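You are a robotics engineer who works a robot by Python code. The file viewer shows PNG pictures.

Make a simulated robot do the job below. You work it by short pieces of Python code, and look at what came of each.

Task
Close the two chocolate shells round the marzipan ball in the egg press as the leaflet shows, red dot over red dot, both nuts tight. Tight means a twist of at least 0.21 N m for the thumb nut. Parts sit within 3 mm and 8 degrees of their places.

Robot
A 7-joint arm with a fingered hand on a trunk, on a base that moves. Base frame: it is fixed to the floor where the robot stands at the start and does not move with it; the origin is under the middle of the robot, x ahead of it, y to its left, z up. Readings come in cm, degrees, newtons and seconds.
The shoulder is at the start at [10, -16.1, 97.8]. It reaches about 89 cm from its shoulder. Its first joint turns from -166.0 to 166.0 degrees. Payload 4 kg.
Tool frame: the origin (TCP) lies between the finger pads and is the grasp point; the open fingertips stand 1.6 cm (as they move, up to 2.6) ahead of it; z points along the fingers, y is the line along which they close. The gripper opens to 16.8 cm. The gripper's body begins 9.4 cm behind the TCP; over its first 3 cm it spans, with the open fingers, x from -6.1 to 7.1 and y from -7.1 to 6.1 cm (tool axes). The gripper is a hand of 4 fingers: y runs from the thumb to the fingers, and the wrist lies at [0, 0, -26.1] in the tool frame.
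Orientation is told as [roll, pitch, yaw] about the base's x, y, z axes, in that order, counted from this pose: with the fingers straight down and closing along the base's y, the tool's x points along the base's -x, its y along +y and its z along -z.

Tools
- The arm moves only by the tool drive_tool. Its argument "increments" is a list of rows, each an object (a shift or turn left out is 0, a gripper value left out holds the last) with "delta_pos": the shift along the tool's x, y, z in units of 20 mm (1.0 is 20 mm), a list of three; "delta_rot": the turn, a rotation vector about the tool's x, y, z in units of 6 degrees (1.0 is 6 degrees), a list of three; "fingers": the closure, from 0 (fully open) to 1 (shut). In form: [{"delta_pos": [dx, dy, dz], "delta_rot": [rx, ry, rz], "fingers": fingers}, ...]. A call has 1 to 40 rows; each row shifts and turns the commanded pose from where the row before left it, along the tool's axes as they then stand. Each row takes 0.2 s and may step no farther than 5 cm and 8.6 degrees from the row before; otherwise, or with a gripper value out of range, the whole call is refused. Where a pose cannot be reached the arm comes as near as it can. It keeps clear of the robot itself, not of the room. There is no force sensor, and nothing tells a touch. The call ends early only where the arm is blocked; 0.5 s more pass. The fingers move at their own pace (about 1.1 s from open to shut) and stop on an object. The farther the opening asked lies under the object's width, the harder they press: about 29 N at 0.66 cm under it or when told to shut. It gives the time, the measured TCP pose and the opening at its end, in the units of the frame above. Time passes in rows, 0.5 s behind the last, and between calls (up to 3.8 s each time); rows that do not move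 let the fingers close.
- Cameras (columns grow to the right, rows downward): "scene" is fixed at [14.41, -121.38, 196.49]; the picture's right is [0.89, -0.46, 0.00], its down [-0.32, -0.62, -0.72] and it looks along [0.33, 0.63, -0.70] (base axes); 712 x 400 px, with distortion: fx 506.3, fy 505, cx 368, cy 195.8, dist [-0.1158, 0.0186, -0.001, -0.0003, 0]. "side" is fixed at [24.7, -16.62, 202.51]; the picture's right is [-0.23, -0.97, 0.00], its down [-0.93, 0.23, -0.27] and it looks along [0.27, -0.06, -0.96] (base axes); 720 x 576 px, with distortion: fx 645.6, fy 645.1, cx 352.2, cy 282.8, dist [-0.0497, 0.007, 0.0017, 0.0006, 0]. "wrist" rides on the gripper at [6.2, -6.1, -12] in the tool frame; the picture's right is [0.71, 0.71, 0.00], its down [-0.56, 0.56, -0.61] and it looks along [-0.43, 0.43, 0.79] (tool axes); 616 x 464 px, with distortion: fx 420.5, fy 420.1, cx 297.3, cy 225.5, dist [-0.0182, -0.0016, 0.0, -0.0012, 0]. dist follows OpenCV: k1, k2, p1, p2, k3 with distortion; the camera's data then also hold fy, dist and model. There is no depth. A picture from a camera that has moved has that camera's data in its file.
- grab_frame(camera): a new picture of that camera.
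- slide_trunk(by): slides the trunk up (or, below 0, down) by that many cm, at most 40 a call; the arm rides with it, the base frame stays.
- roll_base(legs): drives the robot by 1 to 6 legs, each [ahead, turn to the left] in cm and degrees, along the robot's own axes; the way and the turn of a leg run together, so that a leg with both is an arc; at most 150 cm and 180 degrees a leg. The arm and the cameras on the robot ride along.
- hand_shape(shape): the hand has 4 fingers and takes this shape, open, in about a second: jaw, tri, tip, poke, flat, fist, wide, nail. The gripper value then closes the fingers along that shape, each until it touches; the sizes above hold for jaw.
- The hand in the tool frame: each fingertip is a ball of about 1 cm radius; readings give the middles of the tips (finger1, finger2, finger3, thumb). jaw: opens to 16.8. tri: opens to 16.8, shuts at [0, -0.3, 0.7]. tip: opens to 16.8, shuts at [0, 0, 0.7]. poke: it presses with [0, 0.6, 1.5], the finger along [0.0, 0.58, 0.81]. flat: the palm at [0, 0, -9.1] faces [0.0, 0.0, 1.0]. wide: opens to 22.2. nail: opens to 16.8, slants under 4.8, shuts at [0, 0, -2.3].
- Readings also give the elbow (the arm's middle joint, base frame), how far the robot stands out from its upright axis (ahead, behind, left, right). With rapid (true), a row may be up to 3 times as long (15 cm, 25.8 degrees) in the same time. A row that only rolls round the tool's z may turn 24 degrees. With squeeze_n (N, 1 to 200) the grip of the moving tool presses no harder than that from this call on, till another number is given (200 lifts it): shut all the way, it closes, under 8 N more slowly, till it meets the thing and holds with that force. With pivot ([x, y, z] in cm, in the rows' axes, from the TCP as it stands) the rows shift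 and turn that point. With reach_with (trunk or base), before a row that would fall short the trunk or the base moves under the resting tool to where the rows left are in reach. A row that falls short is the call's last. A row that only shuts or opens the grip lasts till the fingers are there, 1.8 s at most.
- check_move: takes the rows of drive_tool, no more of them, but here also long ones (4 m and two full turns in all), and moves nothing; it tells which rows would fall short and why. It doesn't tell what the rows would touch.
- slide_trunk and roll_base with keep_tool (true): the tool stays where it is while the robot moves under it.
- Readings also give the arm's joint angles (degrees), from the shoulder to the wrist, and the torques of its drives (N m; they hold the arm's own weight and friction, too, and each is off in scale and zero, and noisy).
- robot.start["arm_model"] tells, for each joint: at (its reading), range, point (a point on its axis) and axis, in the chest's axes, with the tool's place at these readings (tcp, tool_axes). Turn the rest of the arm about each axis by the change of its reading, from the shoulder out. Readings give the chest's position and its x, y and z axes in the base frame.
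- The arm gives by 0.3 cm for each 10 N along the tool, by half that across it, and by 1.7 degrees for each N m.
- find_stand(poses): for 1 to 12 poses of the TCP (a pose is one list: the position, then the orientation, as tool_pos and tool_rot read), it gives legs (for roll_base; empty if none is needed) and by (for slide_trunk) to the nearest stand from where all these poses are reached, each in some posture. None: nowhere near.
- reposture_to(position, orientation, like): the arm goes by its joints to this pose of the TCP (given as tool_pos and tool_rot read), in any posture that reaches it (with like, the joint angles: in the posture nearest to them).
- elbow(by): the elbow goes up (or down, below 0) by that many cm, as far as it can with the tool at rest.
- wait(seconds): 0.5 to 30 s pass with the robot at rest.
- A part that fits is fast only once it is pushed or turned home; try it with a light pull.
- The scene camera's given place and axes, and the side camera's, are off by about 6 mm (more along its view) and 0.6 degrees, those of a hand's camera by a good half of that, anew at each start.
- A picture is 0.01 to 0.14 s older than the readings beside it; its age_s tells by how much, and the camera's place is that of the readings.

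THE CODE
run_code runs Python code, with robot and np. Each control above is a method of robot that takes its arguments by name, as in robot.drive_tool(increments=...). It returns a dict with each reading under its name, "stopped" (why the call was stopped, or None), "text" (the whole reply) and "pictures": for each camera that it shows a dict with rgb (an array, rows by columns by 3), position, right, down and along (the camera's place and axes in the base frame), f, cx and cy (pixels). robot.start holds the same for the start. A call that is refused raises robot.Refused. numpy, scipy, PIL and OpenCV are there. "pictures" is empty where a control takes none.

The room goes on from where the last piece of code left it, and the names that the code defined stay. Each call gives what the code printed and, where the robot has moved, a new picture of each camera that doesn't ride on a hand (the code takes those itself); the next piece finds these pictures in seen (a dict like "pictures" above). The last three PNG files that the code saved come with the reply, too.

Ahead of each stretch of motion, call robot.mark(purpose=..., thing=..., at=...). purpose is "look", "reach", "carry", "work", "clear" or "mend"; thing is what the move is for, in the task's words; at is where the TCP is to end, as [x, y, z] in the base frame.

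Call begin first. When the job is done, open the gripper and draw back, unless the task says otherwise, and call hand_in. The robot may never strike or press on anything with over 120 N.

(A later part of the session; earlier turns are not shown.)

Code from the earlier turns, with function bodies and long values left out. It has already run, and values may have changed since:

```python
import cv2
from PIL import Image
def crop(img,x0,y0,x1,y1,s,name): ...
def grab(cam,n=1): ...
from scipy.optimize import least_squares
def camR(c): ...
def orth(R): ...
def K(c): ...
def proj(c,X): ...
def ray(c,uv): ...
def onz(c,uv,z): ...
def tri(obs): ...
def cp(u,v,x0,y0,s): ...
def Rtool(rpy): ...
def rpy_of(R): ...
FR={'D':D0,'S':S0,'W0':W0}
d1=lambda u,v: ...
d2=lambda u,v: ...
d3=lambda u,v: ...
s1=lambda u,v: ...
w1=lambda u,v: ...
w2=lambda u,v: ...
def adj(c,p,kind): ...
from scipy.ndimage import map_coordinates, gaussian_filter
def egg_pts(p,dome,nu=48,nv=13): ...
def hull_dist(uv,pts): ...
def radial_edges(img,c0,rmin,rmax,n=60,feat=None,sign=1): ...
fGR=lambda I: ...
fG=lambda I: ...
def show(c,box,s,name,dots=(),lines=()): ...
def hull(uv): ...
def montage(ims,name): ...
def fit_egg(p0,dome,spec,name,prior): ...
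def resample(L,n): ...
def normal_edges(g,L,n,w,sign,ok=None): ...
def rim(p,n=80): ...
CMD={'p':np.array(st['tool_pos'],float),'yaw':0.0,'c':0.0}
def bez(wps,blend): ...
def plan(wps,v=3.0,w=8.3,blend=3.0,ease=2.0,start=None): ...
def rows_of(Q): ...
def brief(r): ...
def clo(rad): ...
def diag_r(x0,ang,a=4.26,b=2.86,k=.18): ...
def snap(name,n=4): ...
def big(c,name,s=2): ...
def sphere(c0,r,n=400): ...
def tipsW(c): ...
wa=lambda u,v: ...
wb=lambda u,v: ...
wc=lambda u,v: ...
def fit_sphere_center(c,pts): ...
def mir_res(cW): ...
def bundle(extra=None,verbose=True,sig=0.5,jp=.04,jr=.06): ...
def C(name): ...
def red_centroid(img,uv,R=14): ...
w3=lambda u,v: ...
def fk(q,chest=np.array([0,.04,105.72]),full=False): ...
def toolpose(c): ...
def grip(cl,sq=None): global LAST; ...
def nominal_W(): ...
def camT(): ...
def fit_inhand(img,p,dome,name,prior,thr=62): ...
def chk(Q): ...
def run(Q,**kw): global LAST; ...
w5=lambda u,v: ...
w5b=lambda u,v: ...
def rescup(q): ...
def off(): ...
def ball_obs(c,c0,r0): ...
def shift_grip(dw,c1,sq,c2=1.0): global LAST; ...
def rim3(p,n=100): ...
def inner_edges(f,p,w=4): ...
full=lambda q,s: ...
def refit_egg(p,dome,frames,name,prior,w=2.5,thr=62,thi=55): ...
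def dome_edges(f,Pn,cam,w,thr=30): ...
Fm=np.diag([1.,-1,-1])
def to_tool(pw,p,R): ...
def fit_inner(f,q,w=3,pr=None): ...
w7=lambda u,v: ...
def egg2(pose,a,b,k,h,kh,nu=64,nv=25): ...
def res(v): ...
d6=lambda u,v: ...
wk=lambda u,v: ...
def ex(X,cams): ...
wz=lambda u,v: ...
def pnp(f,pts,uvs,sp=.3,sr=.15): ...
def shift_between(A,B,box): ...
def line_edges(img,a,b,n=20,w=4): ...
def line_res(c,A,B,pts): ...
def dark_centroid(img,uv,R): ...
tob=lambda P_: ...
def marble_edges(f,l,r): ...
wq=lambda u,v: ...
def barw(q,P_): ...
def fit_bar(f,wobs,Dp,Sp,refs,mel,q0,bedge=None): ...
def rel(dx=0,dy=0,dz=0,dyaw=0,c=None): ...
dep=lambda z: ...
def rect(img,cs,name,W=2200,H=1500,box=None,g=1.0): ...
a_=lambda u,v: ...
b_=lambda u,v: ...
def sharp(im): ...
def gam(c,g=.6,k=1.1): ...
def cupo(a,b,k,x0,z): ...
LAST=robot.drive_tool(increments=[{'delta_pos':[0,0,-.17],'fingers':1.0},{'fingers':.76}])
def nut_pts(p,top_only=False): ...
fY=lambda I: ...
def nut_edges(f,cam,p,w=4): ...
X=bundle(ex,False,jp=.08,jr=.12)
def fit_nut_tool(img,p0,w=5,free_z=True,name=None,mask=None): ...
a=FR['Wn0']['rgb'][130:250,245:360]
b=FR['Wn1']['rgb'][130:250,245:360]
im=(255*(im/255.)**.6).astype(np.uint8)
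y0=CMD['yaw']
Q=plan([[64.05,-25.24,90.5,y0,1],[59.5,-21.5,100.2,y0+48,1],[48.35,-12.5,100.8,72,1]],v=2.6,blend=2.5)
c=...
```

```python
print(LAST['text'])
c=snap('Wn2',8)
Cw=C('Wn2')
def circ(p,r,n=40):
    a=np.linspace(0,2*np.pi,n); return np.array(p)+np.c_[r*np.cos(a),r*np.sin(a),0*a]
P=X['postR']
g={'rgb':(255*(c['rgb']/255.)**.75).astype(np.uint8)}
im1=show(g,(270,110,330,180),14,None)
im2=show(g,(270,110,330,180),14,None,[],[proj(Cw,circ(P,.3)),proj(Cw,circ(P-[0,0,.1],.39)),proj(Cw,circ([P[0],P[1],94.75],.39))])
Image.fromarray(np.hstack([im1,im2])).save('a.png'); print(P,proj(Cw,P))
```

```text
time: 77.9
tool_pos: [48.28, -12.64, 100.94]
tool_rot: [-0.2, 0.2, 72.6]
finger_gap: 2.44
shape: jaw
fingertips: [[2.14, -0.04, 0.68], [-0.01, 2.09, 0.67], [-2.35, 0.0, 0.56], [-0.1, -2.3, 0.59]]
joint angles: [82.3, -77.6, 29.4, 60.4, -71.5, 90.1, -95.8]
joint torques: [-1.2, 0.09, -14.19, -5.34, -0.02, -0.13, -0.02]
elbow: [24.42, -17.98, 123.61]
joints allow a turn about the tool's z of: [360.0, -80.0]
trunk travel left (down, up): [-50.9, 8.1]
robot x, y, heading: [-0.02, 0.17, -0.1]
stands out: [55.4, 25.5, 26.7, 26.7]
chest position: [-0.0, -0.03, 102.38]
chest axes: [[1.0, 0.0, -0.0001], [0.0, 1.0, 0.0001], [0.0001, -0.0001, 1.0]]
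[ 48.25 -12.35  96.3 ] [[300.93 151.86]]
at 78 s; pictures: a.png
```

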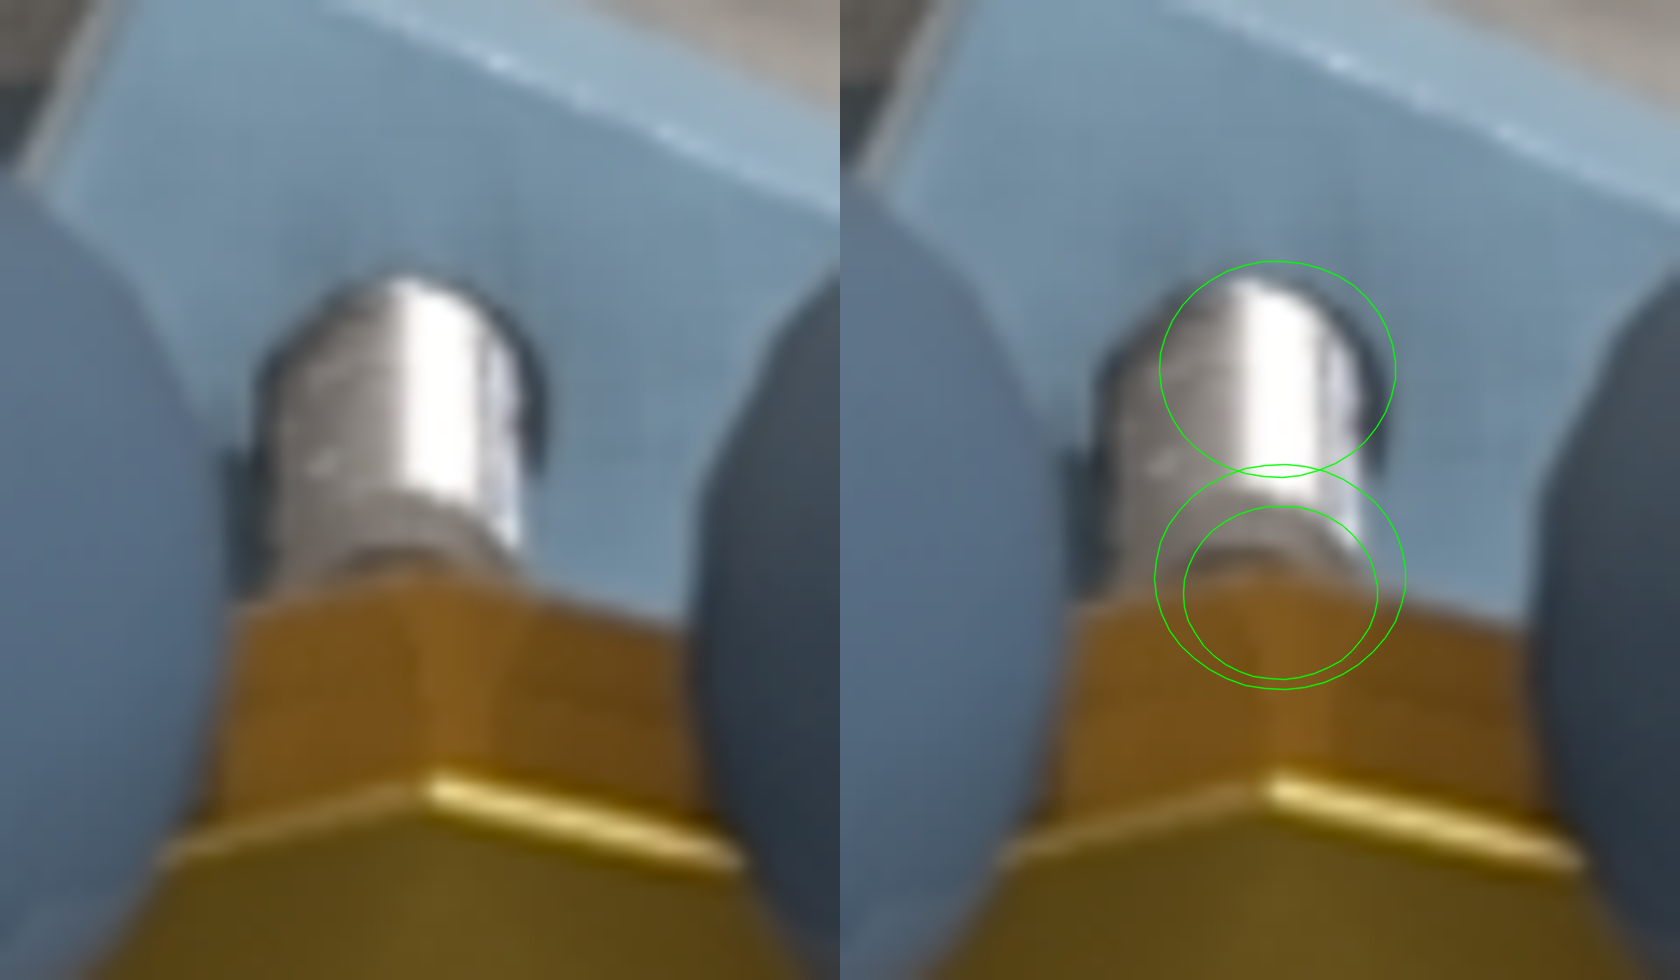

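```python
from scipy.spatial.transform import Rotation as Rot
cT=camT()
def hole_fit(img,uv0=(301,203)):
    # hole rim = dark disc on the top face
    g=img.astype(float)[...,1]
    a=np.linspace(0,2*np.pi,41); L=np.c_[uv0[0]+12.3*np.cos(a),uv0[1]+10.2*np.sin(a)]
    out=[]
    for t in a[:-1]:
        d=np.array([np.cos(t)*1.2,np.sin(t)]); r=np.arange(5,14,.05)
        v=map_coordinates(g,[uv0[1]+r*d[1],uv0[0]+r*d[0]],order=3); i=np.argmax(np.gradient(gaussian_filter(v,6))); out.append(np.array(uv0)+r[i]*d)
    return np.array(out)
for n,uv in(('Wn0',(301,198.5)),('Wn1',(301,202.5)),('Wn2',(301,202.5))):
    E=hole_fit(FR[n]['rgb'],uv); el=cv2.fitEllipse(E.astype(np.float32)); print(n,np.round(el[0],2),np.round(el[1],2))
    for zt in(.27,.17):
        print('  tool xy at z',zt,onz(cT,el[0],zt))
for dz in(4.46,4.56,4.66): print('stud',dz,onz(cT,(297.8,154.4),dz))
ims=[]
for n,p in(('Wn0',[-0.02,0.1,-0.27,1.43,1.34,17.37]),('Wn2',[-0.14,-0.02,-0.27,1.43,1.34,16])):
    g={'rgb':(255*(FR[n]['rgb']/255.)**.6).astype(np.uint8)}
    N=nut_pts(p)@Fm
    ims.append(show(g,(250,135,352,245),8,None,[proj(cT,N)],[]))
Image.fromarray(np.hstack(ims)).save('a.png')
```

```text
Wn0 [300.81 198.73] [19.91 24.79]
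  tool xy at z 0.27 [[ 0.04 -0.17  0.27]]
  tool xy at z 0.17 [[ 0.09 -0.22  0.17]]
Wn1 [300.37 202.34] [19.78 24.45]
  tool xy at z 0.27 [[-0.07 -0.07  0.27]]
  tool xy at z 0.17 [[-0.02 -0.12  0.17]]
Wn2 [300.39 202.37] [19.87 24.5 ]
  tool xy at z 0.27 [[-0.07 -0.07  0.27]]
  tool xy at z 0.17 [[-0.03 -0.12  0.17]]
stud 4.46 [[-0.41  0.15  4.46]]
stud 4.56 [[-0.45  0.19  4.56]]
stud 4.66 [[-0.49  0.23  4.66]]
at 78 s; pictures: a.png
```

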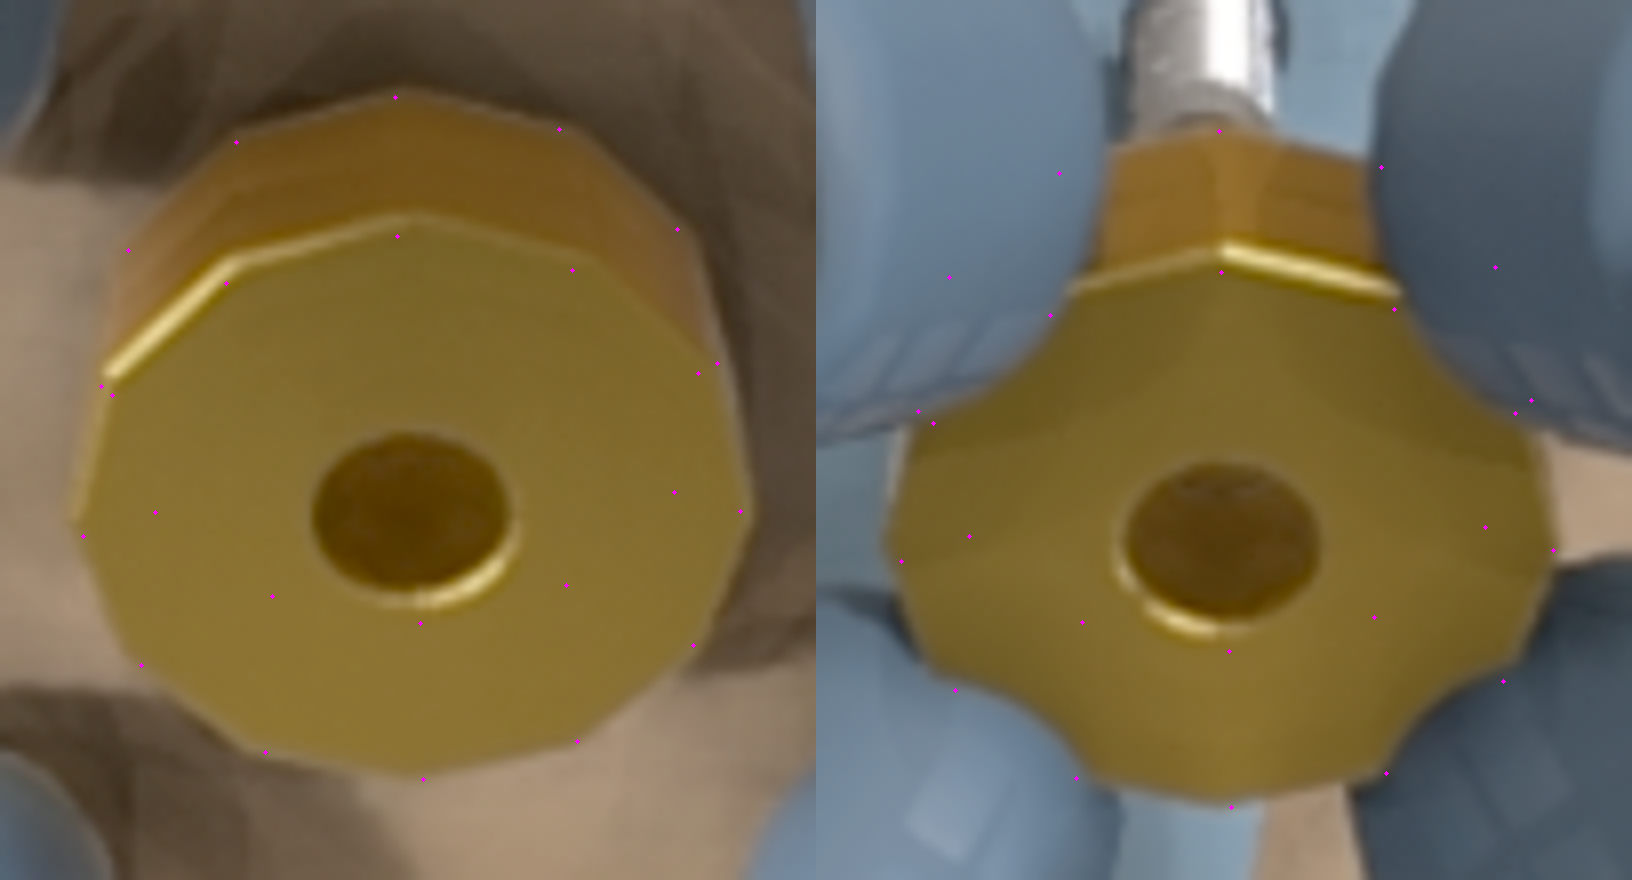

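```python
def nutV(c,R,h,ph,tilt=(0,0)):
    a=np.radians(ph+30*np.arange(12)); ring=np.c_[R*np.cos(a),R*np.sin(a),0*a]
    Rm=Rot.from_rotvec(np.radians([tilt[0],tilt[1],0])).as_matrix()
    return c+ring@Rm.T, c+(ring+[0,0,h])@Rm.T
q=lambda u,v,o=0: np.array([250+(u-o)/8-.5,135+v/8-.5])
T0=[(412,214),(590,253),(717,360),(755,510),(700,645),(580,740),(420,776),(255,746),(125,660),(73,523),(103,376),(232,260)]
B0={0:(400,88),1:(570,125),2:(690,230),11:(235,135)}
# index 0 = vertex nearest the camera (tool angle -45)
def res0(p):
    T,B=nutV(p[:3],1.45,p[3],p[4],p[5:7])
    r=list((proj(cT,T)-[q(*t) for t in T0]).ravel())
    for k,v in B0.items(): r+=list(proj(cT,B[k])[0]-q(*v))
    r+=list(proj(cT,p[:3])[0]-[300.81,198.73])
    return np.r_[r,p[5:7]/TS]
for TS in (.01,30):
    s=least_squares(res0,[0,0,.27,1.4,-45,0,0]); print(s.x,np.round(np.std(s.fun),2))
T2={0:(1225,246),3:(1560,545),6:(1228,803),9:(885,545)}
def res2(p):
    T,B=nutV(p[:3],1.45,h0,p[3],p[4:6]); r=[]
    for k,v in T2.items(): r+=list(proj(cT,T[k])[0]-q(*v,816))
    r+=list(proj(cT,B[0])[0]-q(1218,123,816)); r+=list(proj(cT,p[:3])[0]-[300.39,202.37])
    return np.r_[r,p[4:6]/TS]
h0=s.x[3]
for TS in (.01,30):
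    s2=least_squares(res2,[0,0,.27,-45,0,0]); print(s2.x,np.round(np.std(s2.fun),2))
```

```text
[  0.13  -0.25   0.09   1.08 -46.19   0.    -0.  ] 0.32
[  0.15  -0.26   0.07   1.07 -45.72   1.07  -0.68] 0.24
[  0.    -0.14   0.12 -45.24  -0.    -0.  ] 0.24
[ -0.    -0.14   0.12 -45.26  -0.16  -0.07] 0.24
at 78 s; pictures: none, as the robot has not moved
```

```python
Q=plan([[48.32,-12.2,100.4,132,1]],v=2,ease=1.5)
if chk(Q):
    robot.mark(purpose='carry',thing='thumb nut',at=[48.3,-12.25,100.4])
    run(Q)
    c=snap('Wn3',8); big(c,'a.png')
    print(LAST['text'].split('\n')[9])
    Cw=C('Wn3'); P=np.array([48.29,-12.19,96.3])
    g={'rgb':(255*(c['rgb']/255.)**.75).astype(np.uint8)}
    im1=show(g,(270,110,330,180),14,None)
    im2=show(g,(270,110,330,180),14,None,[],[proj(Cw,circ(P,.3)),proj(Cw,circ(P-[0,0,.1],.39)),proj(Cw,circ([P[0],P[1],94.75],.39))])
    Image.fromarray(np.hstack([im1,im2])).save('b.png')
```

```text
9 every row is in reach
{'stopped': None, 'time': 80.2, 'tool_pos': [48.13, -12.14, 100.52], 'tool_rot': [0.1, 0.2, 132.5], 'finger_gap': 2.48, 'fingertips': [[2.14, -0.04, 0.68], [-0.01, 2.09, 0.67], [-2.35, 0.0, 0.56], [-0.1, -2.3, 0.59]], 'joint angles': [84.8, -81.0, 32.0, 57.9, -73.2, 90.2, -153.0], 'joint torques': [-0.37, -0.54, -14.3, -5.8, -0.19, -0.16, 0.05]}
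cmd [ 48.32 -12.2  100.4 ] 132.0 1.0 rows 9 | cam-tool [ 48.23 -12.2  100.58] [  0.05   0.14 132.37] chest z 102.61
joints allow a turn about the tool's z of: [360.0, -20.0]
at 80 s; pictures: scene, side, a.png, b.png
```

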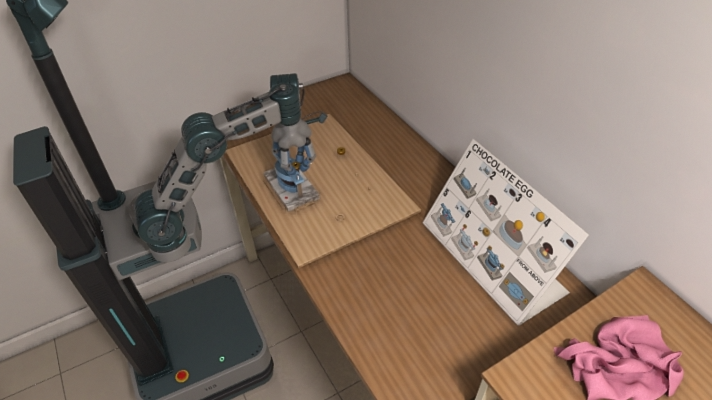

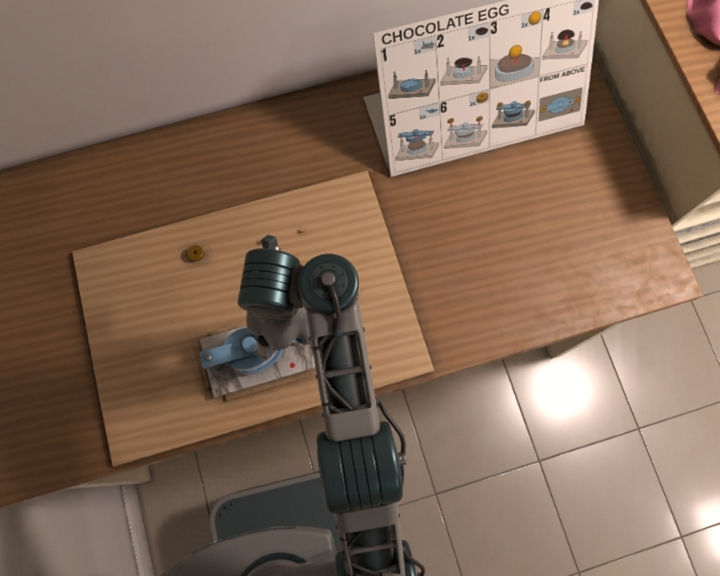

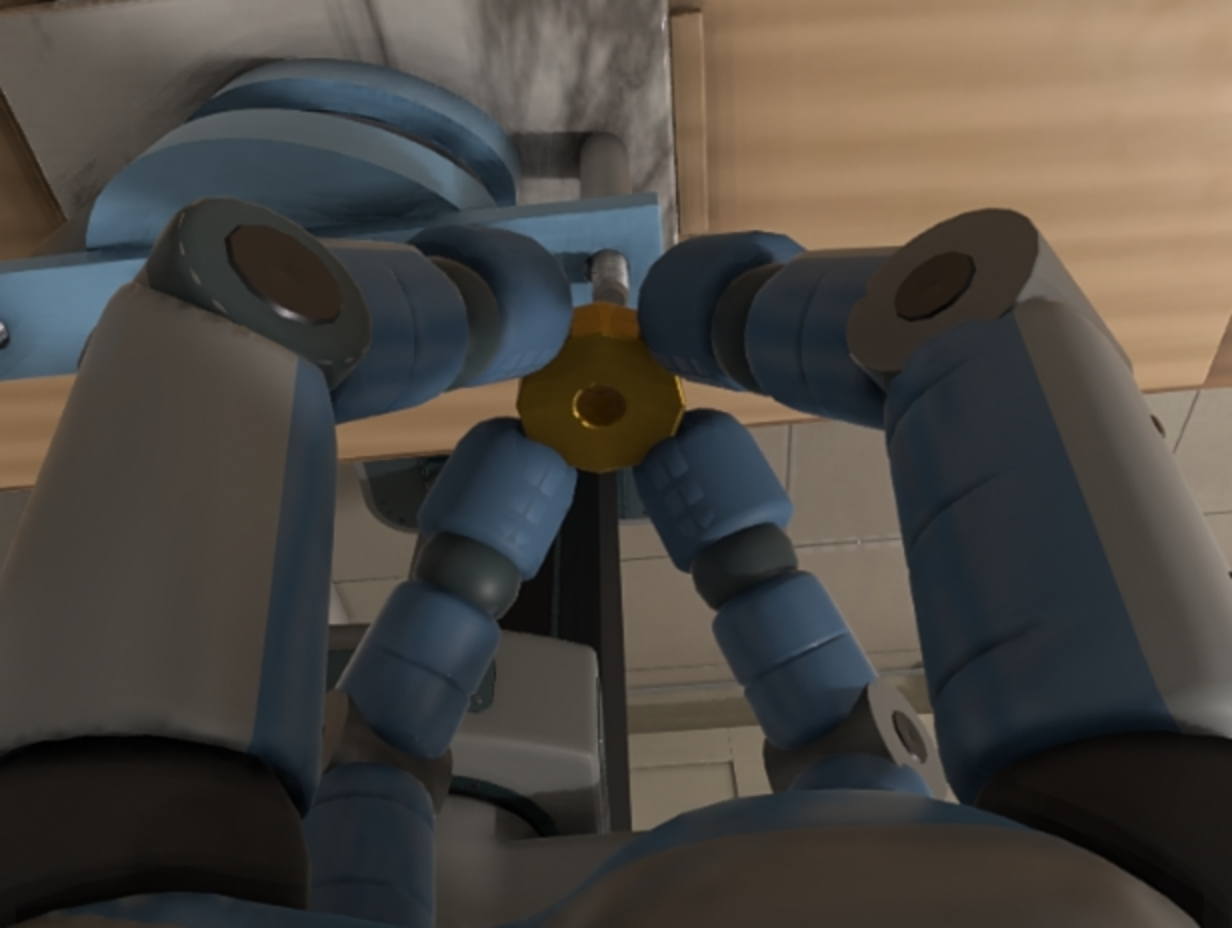

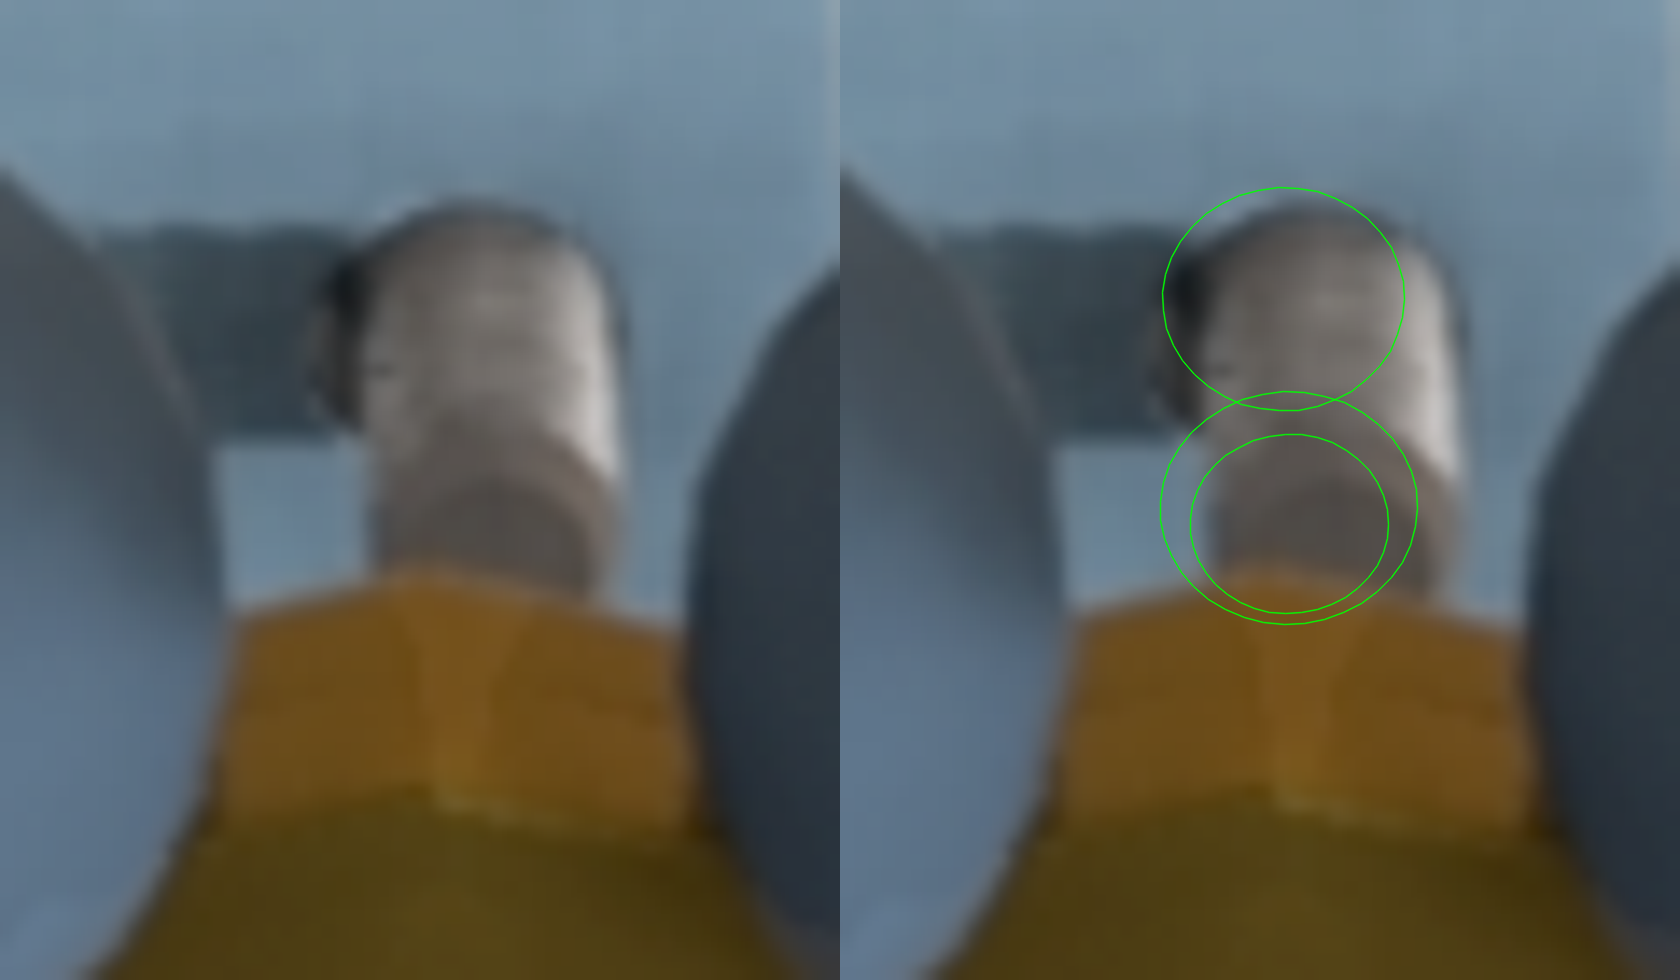

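```python
Q=plan([[48.33,-12.35,98.6,132,1]],v=.8,ease=1)
robot.mark(purpose='carry',thing='thumb nut',at=[48.25,-12.33,98.7])
run(Q)
c=snap('Wn4',8); big(c,'a.png')
```

```text
{'stopped': None, 'time': 81.6, 'tool_pos': [48.31, -12.25, 98.85], 'tool_rot': [0.0, 0.2, 132.4], 'finger_gap': 2.53, 'fingertips': [[2.14, -0.04, 0.68], [-0.01, 2.09, 0.67], [-2.24, -0.03, 0.52], [0.05, -2.12, 0.76]], 'joint angles': [91.3, -87.6, 37.3, 52.6, -72.4, 90.2, -153.6], 'joint torques': [-0.31, -0.42, -15.31, -5.76, -0.2, -0.13, 0.05]}
cmd [ 48.33 -12.35  98.6 ] 132.0 1.0 rows 4 | cam-tool [ 48.2  -12.15  98.71] [  0.05   0.11 132.28] chest z 102.45
at 82 s; pictures: scene, side, a.png
```

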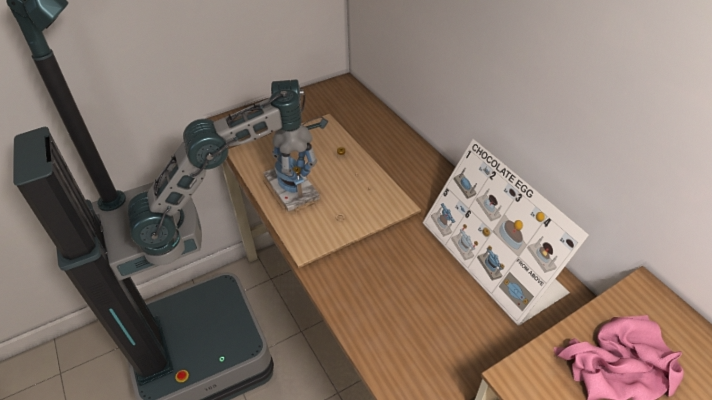

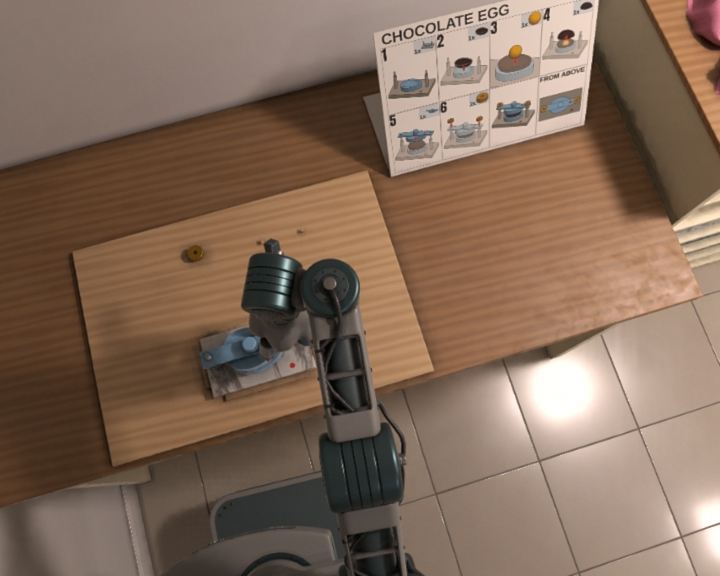

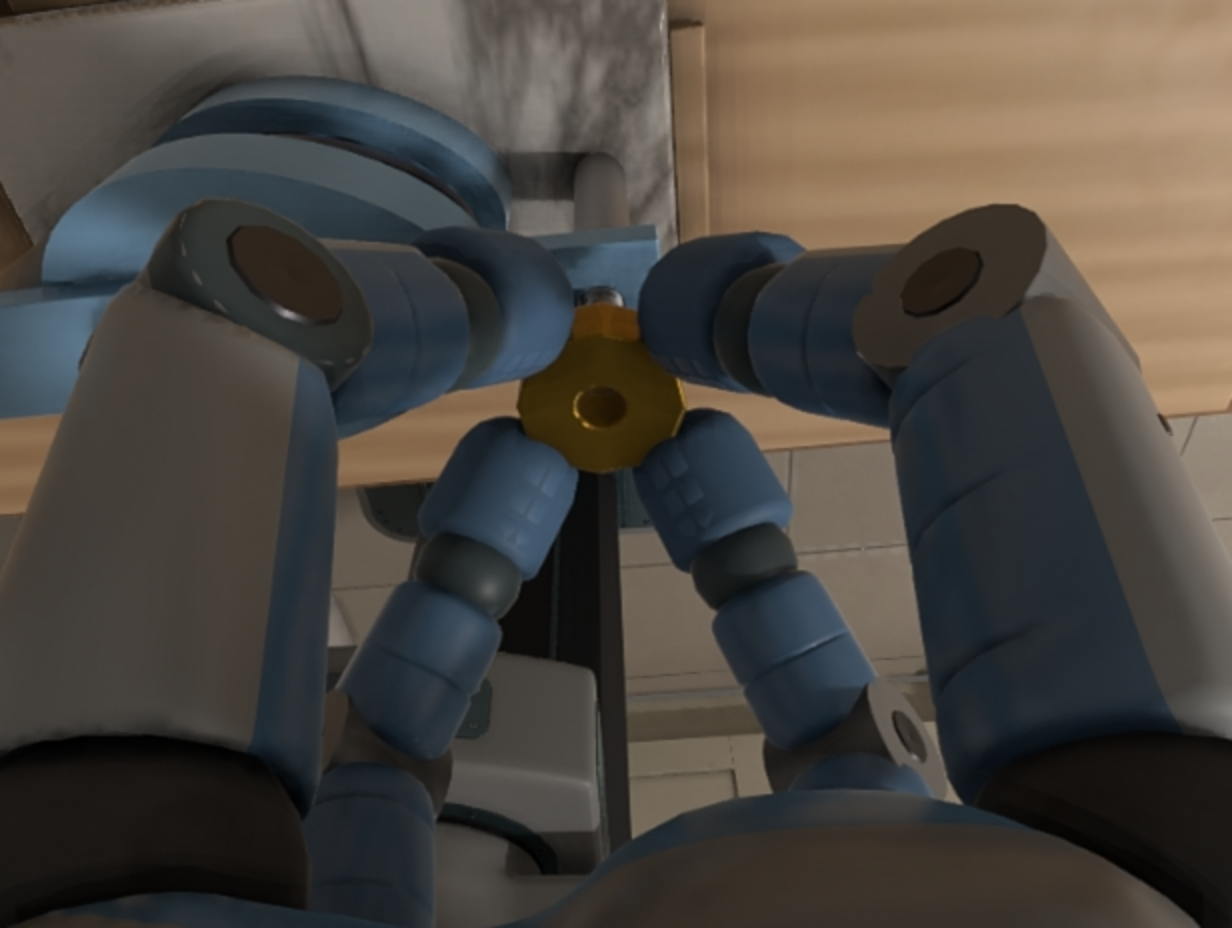

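```python
def move_cam(c,d):
    # d: shift (cm, base) and rotvec (deg, base) about camera
    R=Rot.from_rotvec(np.radians(d[3:])).as_matrix(); o=dict(c)
    o['position']=np.array(c['position'])+d[:3]
    for k in('right','down','along'): o[k]=R@np.array(c[k])
    return o
def relpose(ref,cur,regs,prior=(.15,.15)):
    Cr=C(ref); Cc=C(cur)
    def feat(img):
        g=img.astype(float).mean(2); return gaussian_filter(g,.9)-gaussian_filter(g,4)
    gr,gc=feat(FR[ref]['rgb']),feat(FR[cur]['rgb']); Ps=[];vs=[]
    for (x0,y0,x1,y1),z in regs:
        U=np.stack(np.meshgrid(np.arange(x0,x1),np.arange(y0,y1)),-1).reshape(-1,2).astype(float)
        Ps.append(onz(Cr,U,z)); vs.append(gr[U[:,1].astype(int),U[:,0].astype(int)])
    Ps=np.vstack(Ps); vs=np.concatenate(vs)
    def res(d,sm=None):
        uv=proj(move_cam(Cc,d),Ps); return np.r_[(map_coordinates(gc,[uv[:,1],uv[:,0]],order=1,mode='nearest')-vs)/8,d[:3]/prior[0],d[3:]/prior[1]]
    best=None
    for s0 in([0,0,0],[.12,0,0],[-.12,0,0],[0,.12,0],[0,-.12,0]):
        s=least_squares(res,np.r_[s0,0,0,0]+1e-3,loss='soft_l1',diff_step=None,x_scale=.1)
        if best is None or s.cost<best.cost: best=s
    return move_cam(Cc,best.x),best.x
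def intool(cam,P):
    # base point -> tool frame using a base-frame camera
    Rb=np.array([cam['right'],cam['down'],cam['along']]); Rc=np.array([cT['right'],cT['down'],cT['along']])
    return cT['position']+Rc.T@(Rb@(np.array(P)-cam['position']))
S3=onz(C('Wn3'),(304.8,150.1),96.3)[0]; print(S3,intool(C('Wn3'),S3))
c4,d=relpose('Wn3','Wn4',[((235,4,338,62),87.15),((290,92,334,108),94.6),((150,2,200,25),87.15),((100,28,255,60),89.5)][:3]); print(d,intool(c4,S3))
g={'rgb':(255*(FR['Wn4']['rgb']/255.)**.75).astype(np.uint8)}
im1=show(g,(275,105,335,175),14,None)
im2=show(g,(275,105,335,175),14,None,[],[proj(c4,circ([S3[0],S3[1],94.75],.39))])
Image.fromarray(np.hstack([im1,im2])).save('b.png')
```

```text
[ 48.14 -12.32  96.3 ] [0.01 0.15 4.28]
[ 0.   -0.2   0.15  0.   -0.12 -0.08] [-0.08  0.06  2.55]
at 82 s; pictures: b.png
```

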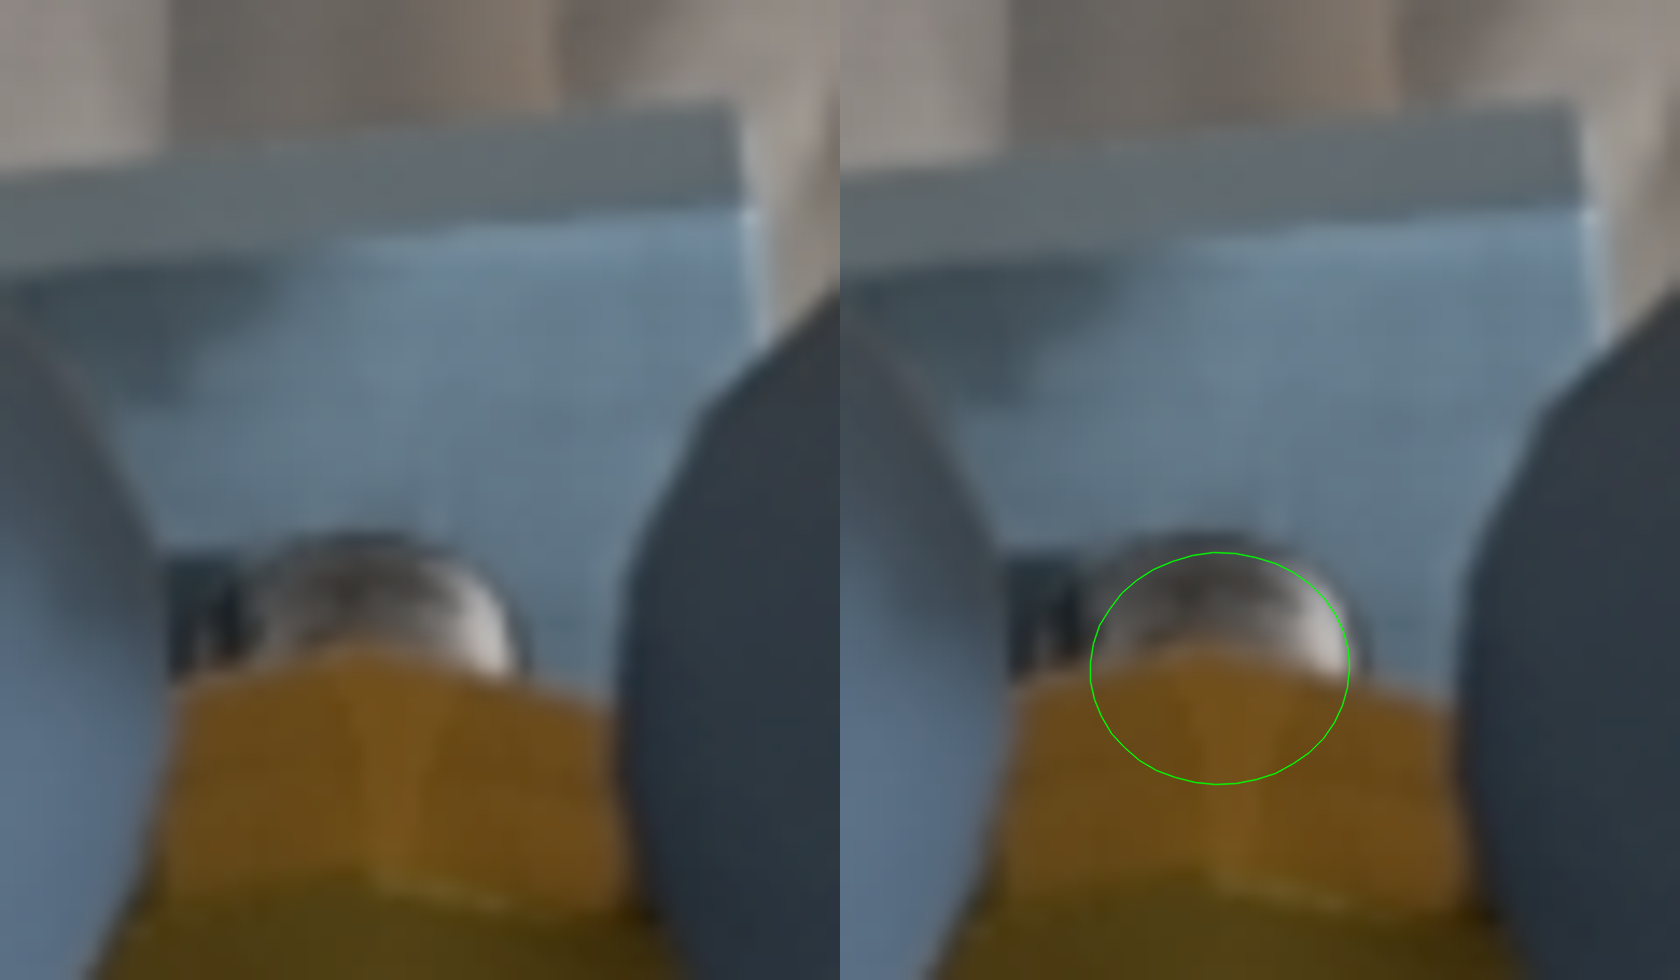

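```python
Q=plan([[48.33,-12.41,97.45,132,1]],v=.45,ease=1)
robot.mark(purpose='carry',thing='thumb nut',at=[48.25,-12.35,97.6])
run(Q)
c=snap('Wn5',8)
c5,d=relpose('Wn3','Wn5',[((235,4,338,62),87.15),((150,2,200,25),87.15)]); print(d,intool(c5,S3))
def nutview(names,name='b.png',box=(245,110,360,250),s=7):
    Image.fromarray(np.hstack([show({'rgb':(255*(FR[n]['rgb']/255.)**.65).astype(np.uint8)},box,s,None) for n in names])).save(name)
nutview(['Wn4','Wn5'])
for n in('Wn4','Wn5'):
    el=cv2.fitEllipse(hole_fit(FR[n]['rgb'],(301,202.5)).astype(np.float32)); print(n,np.round(el[0],2),np.round(el[1],2))
```

```text
{'stopped': None, 'time': 82.9, 'tool_pos': [48.31, -12.47, 97.67], 'tool_rot': [0.0, 0.2, 132.4], 'finger_gap': 2.57, 'fingertips': [[2.14, -0.04, 0.68], [-0.01, 2.09, 0.67], [-2.3, -0.01, 0.6], [-0.01, -2.3, 0.52]], 'joint angles': [94.5, -90.5, 40.7, 49.1, -74.2, 90.2, -152.0], 'joint torques': [-0.39, -0.61, -15.57, -5.65, -0.2, -0.14, 0.05]}
cmd [ 48.33 -12.41  97.45] 132.0 1.0 rows 4 | cam-tool [ 48.3  -12.48  97.64] [  0.06   0.12 132.23] chest z 102.44
[-0.06  0.05  0.04 -0.02  0.   -0.05] [-0.15  0.01  1.38]
Wn4 [300.44 203.04] [20.14 24.85]
Wn5 [300.41 202.86] [19.93 24.74]
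at 83 s; pictures: scene, side, b.png
```

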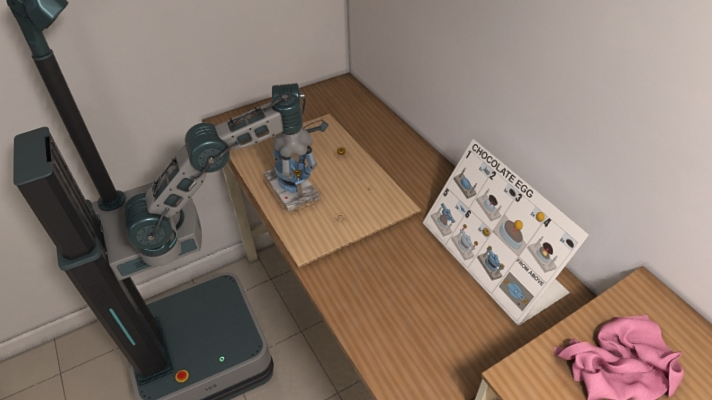

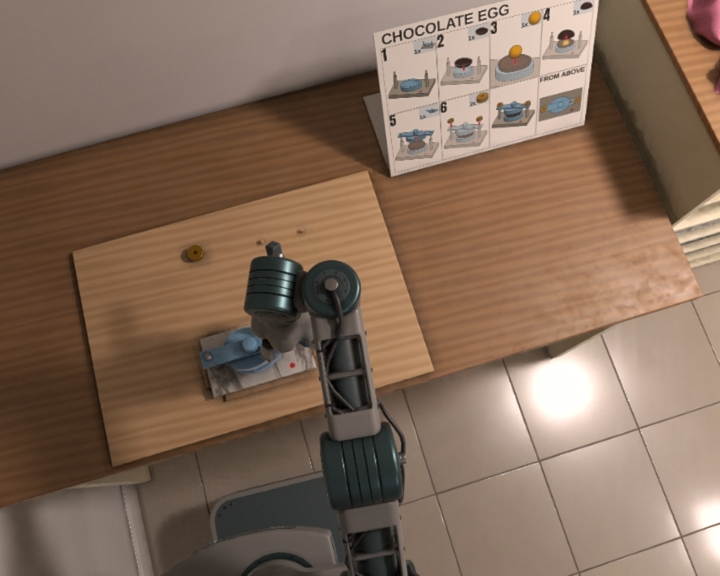

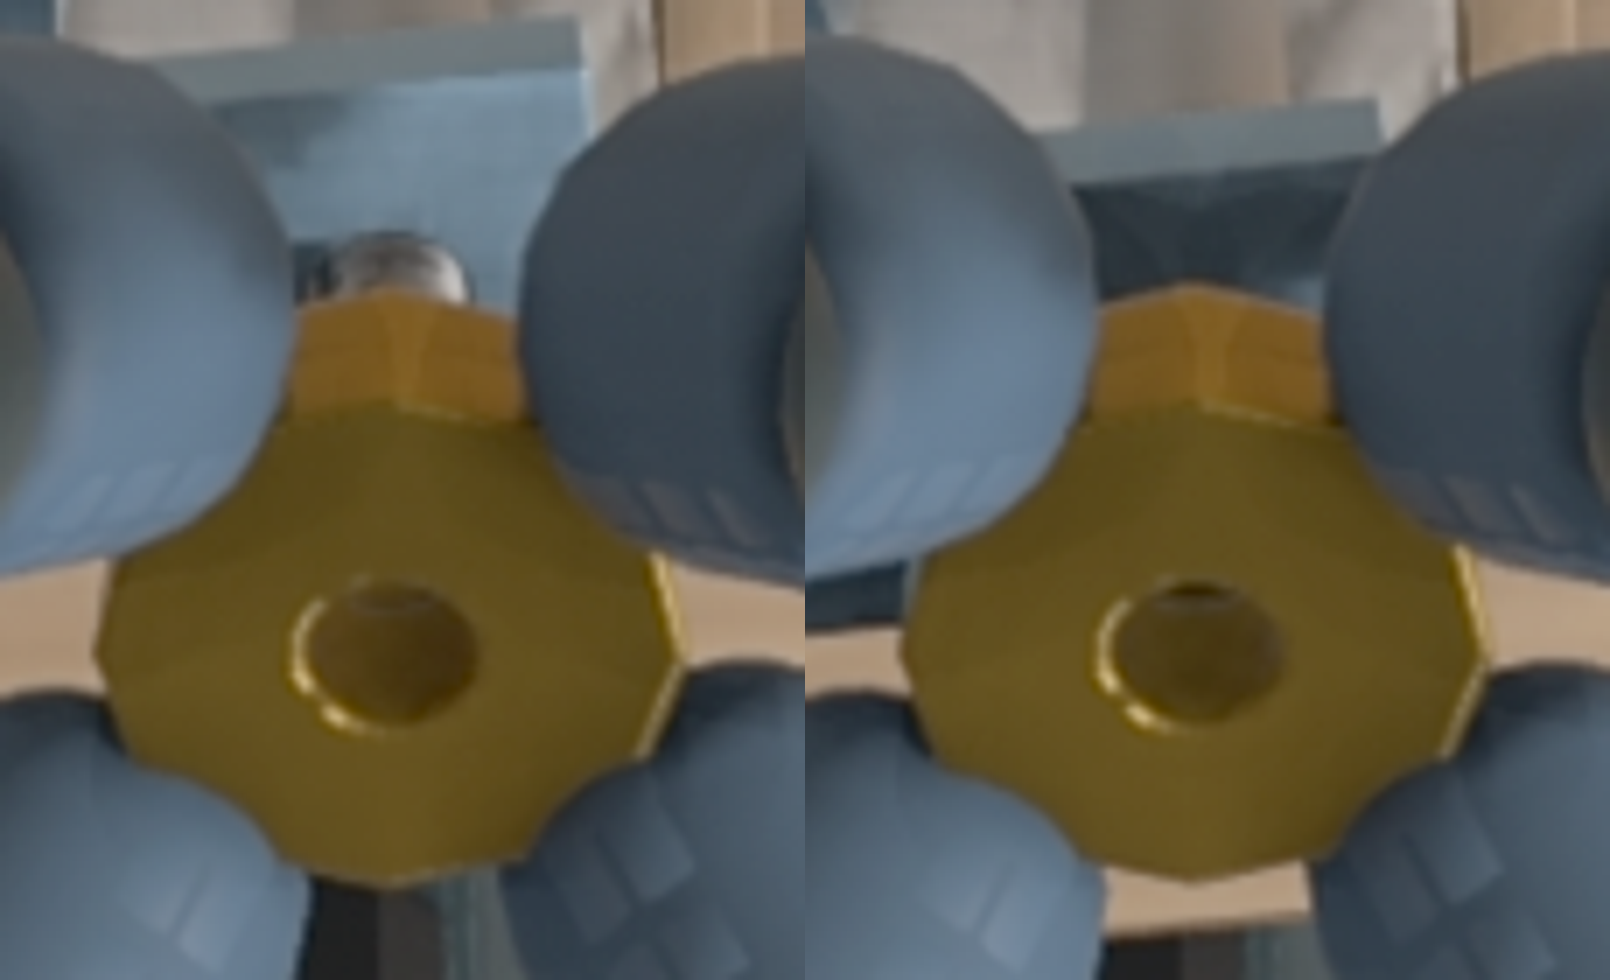

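```python
Q=plan([[48.33,-12.40,97.0,132,1]],v=.3,ease=.5)
run(Q)
REG=[((235,4,338,62),87.15),((150,2,200,25),87.15)]
def hole(n,uv=(301,202.5)):
    el=cv2.fitEllipse(hole_fit(FR[n]['rgb'],uv).astype(np.float32)); return np.round(el[0],2),np.round(el[1],2)
c=snap('Wn6',8)
c6,d=relpose('Wn3','Wn6',REG); print(d,intool(c6,S3)); nutview(['Wn5','Wn6']); print(hole('Wn6'))
```

```text
{'stopped': None, 'time': 84.1, 'tool_pos': [48.2, -12.4, 97.17], 'tool_rot': [0.0, 0.3, 132.4], 'finger_gap': 2.57, 'fingertips': [[2.14, -0.04, 0.68], [-0.01, 2.09, 0.67], [-2.3, -0.01, 0.6], [-0.01, -2.3, 0.52]], 'joint angles': [95.4, -91.4, 41.9, 47.8, -74.8, 90.2, -151.5], 'joint torques': [-1.23, -0.27, -15.44, -4.93, -0.17, -0.01, -0.01]}
cmd [ 48.33 -12.4   97.  ] 132.0 1.0 rows 3 | cam-tool [ 48.23 -12.29  97.14] [ -0.01   0.16 132.1 ] chest z 102.45
[ 0.04 -0.13  0.13 -0.03 -0.04  0.  ] [-0.18  0.03  0.96]
(array([300.12, 203.3 ]), array([19.86, 24.86]))
at 84 s; pictures: scene, side, b.png
```

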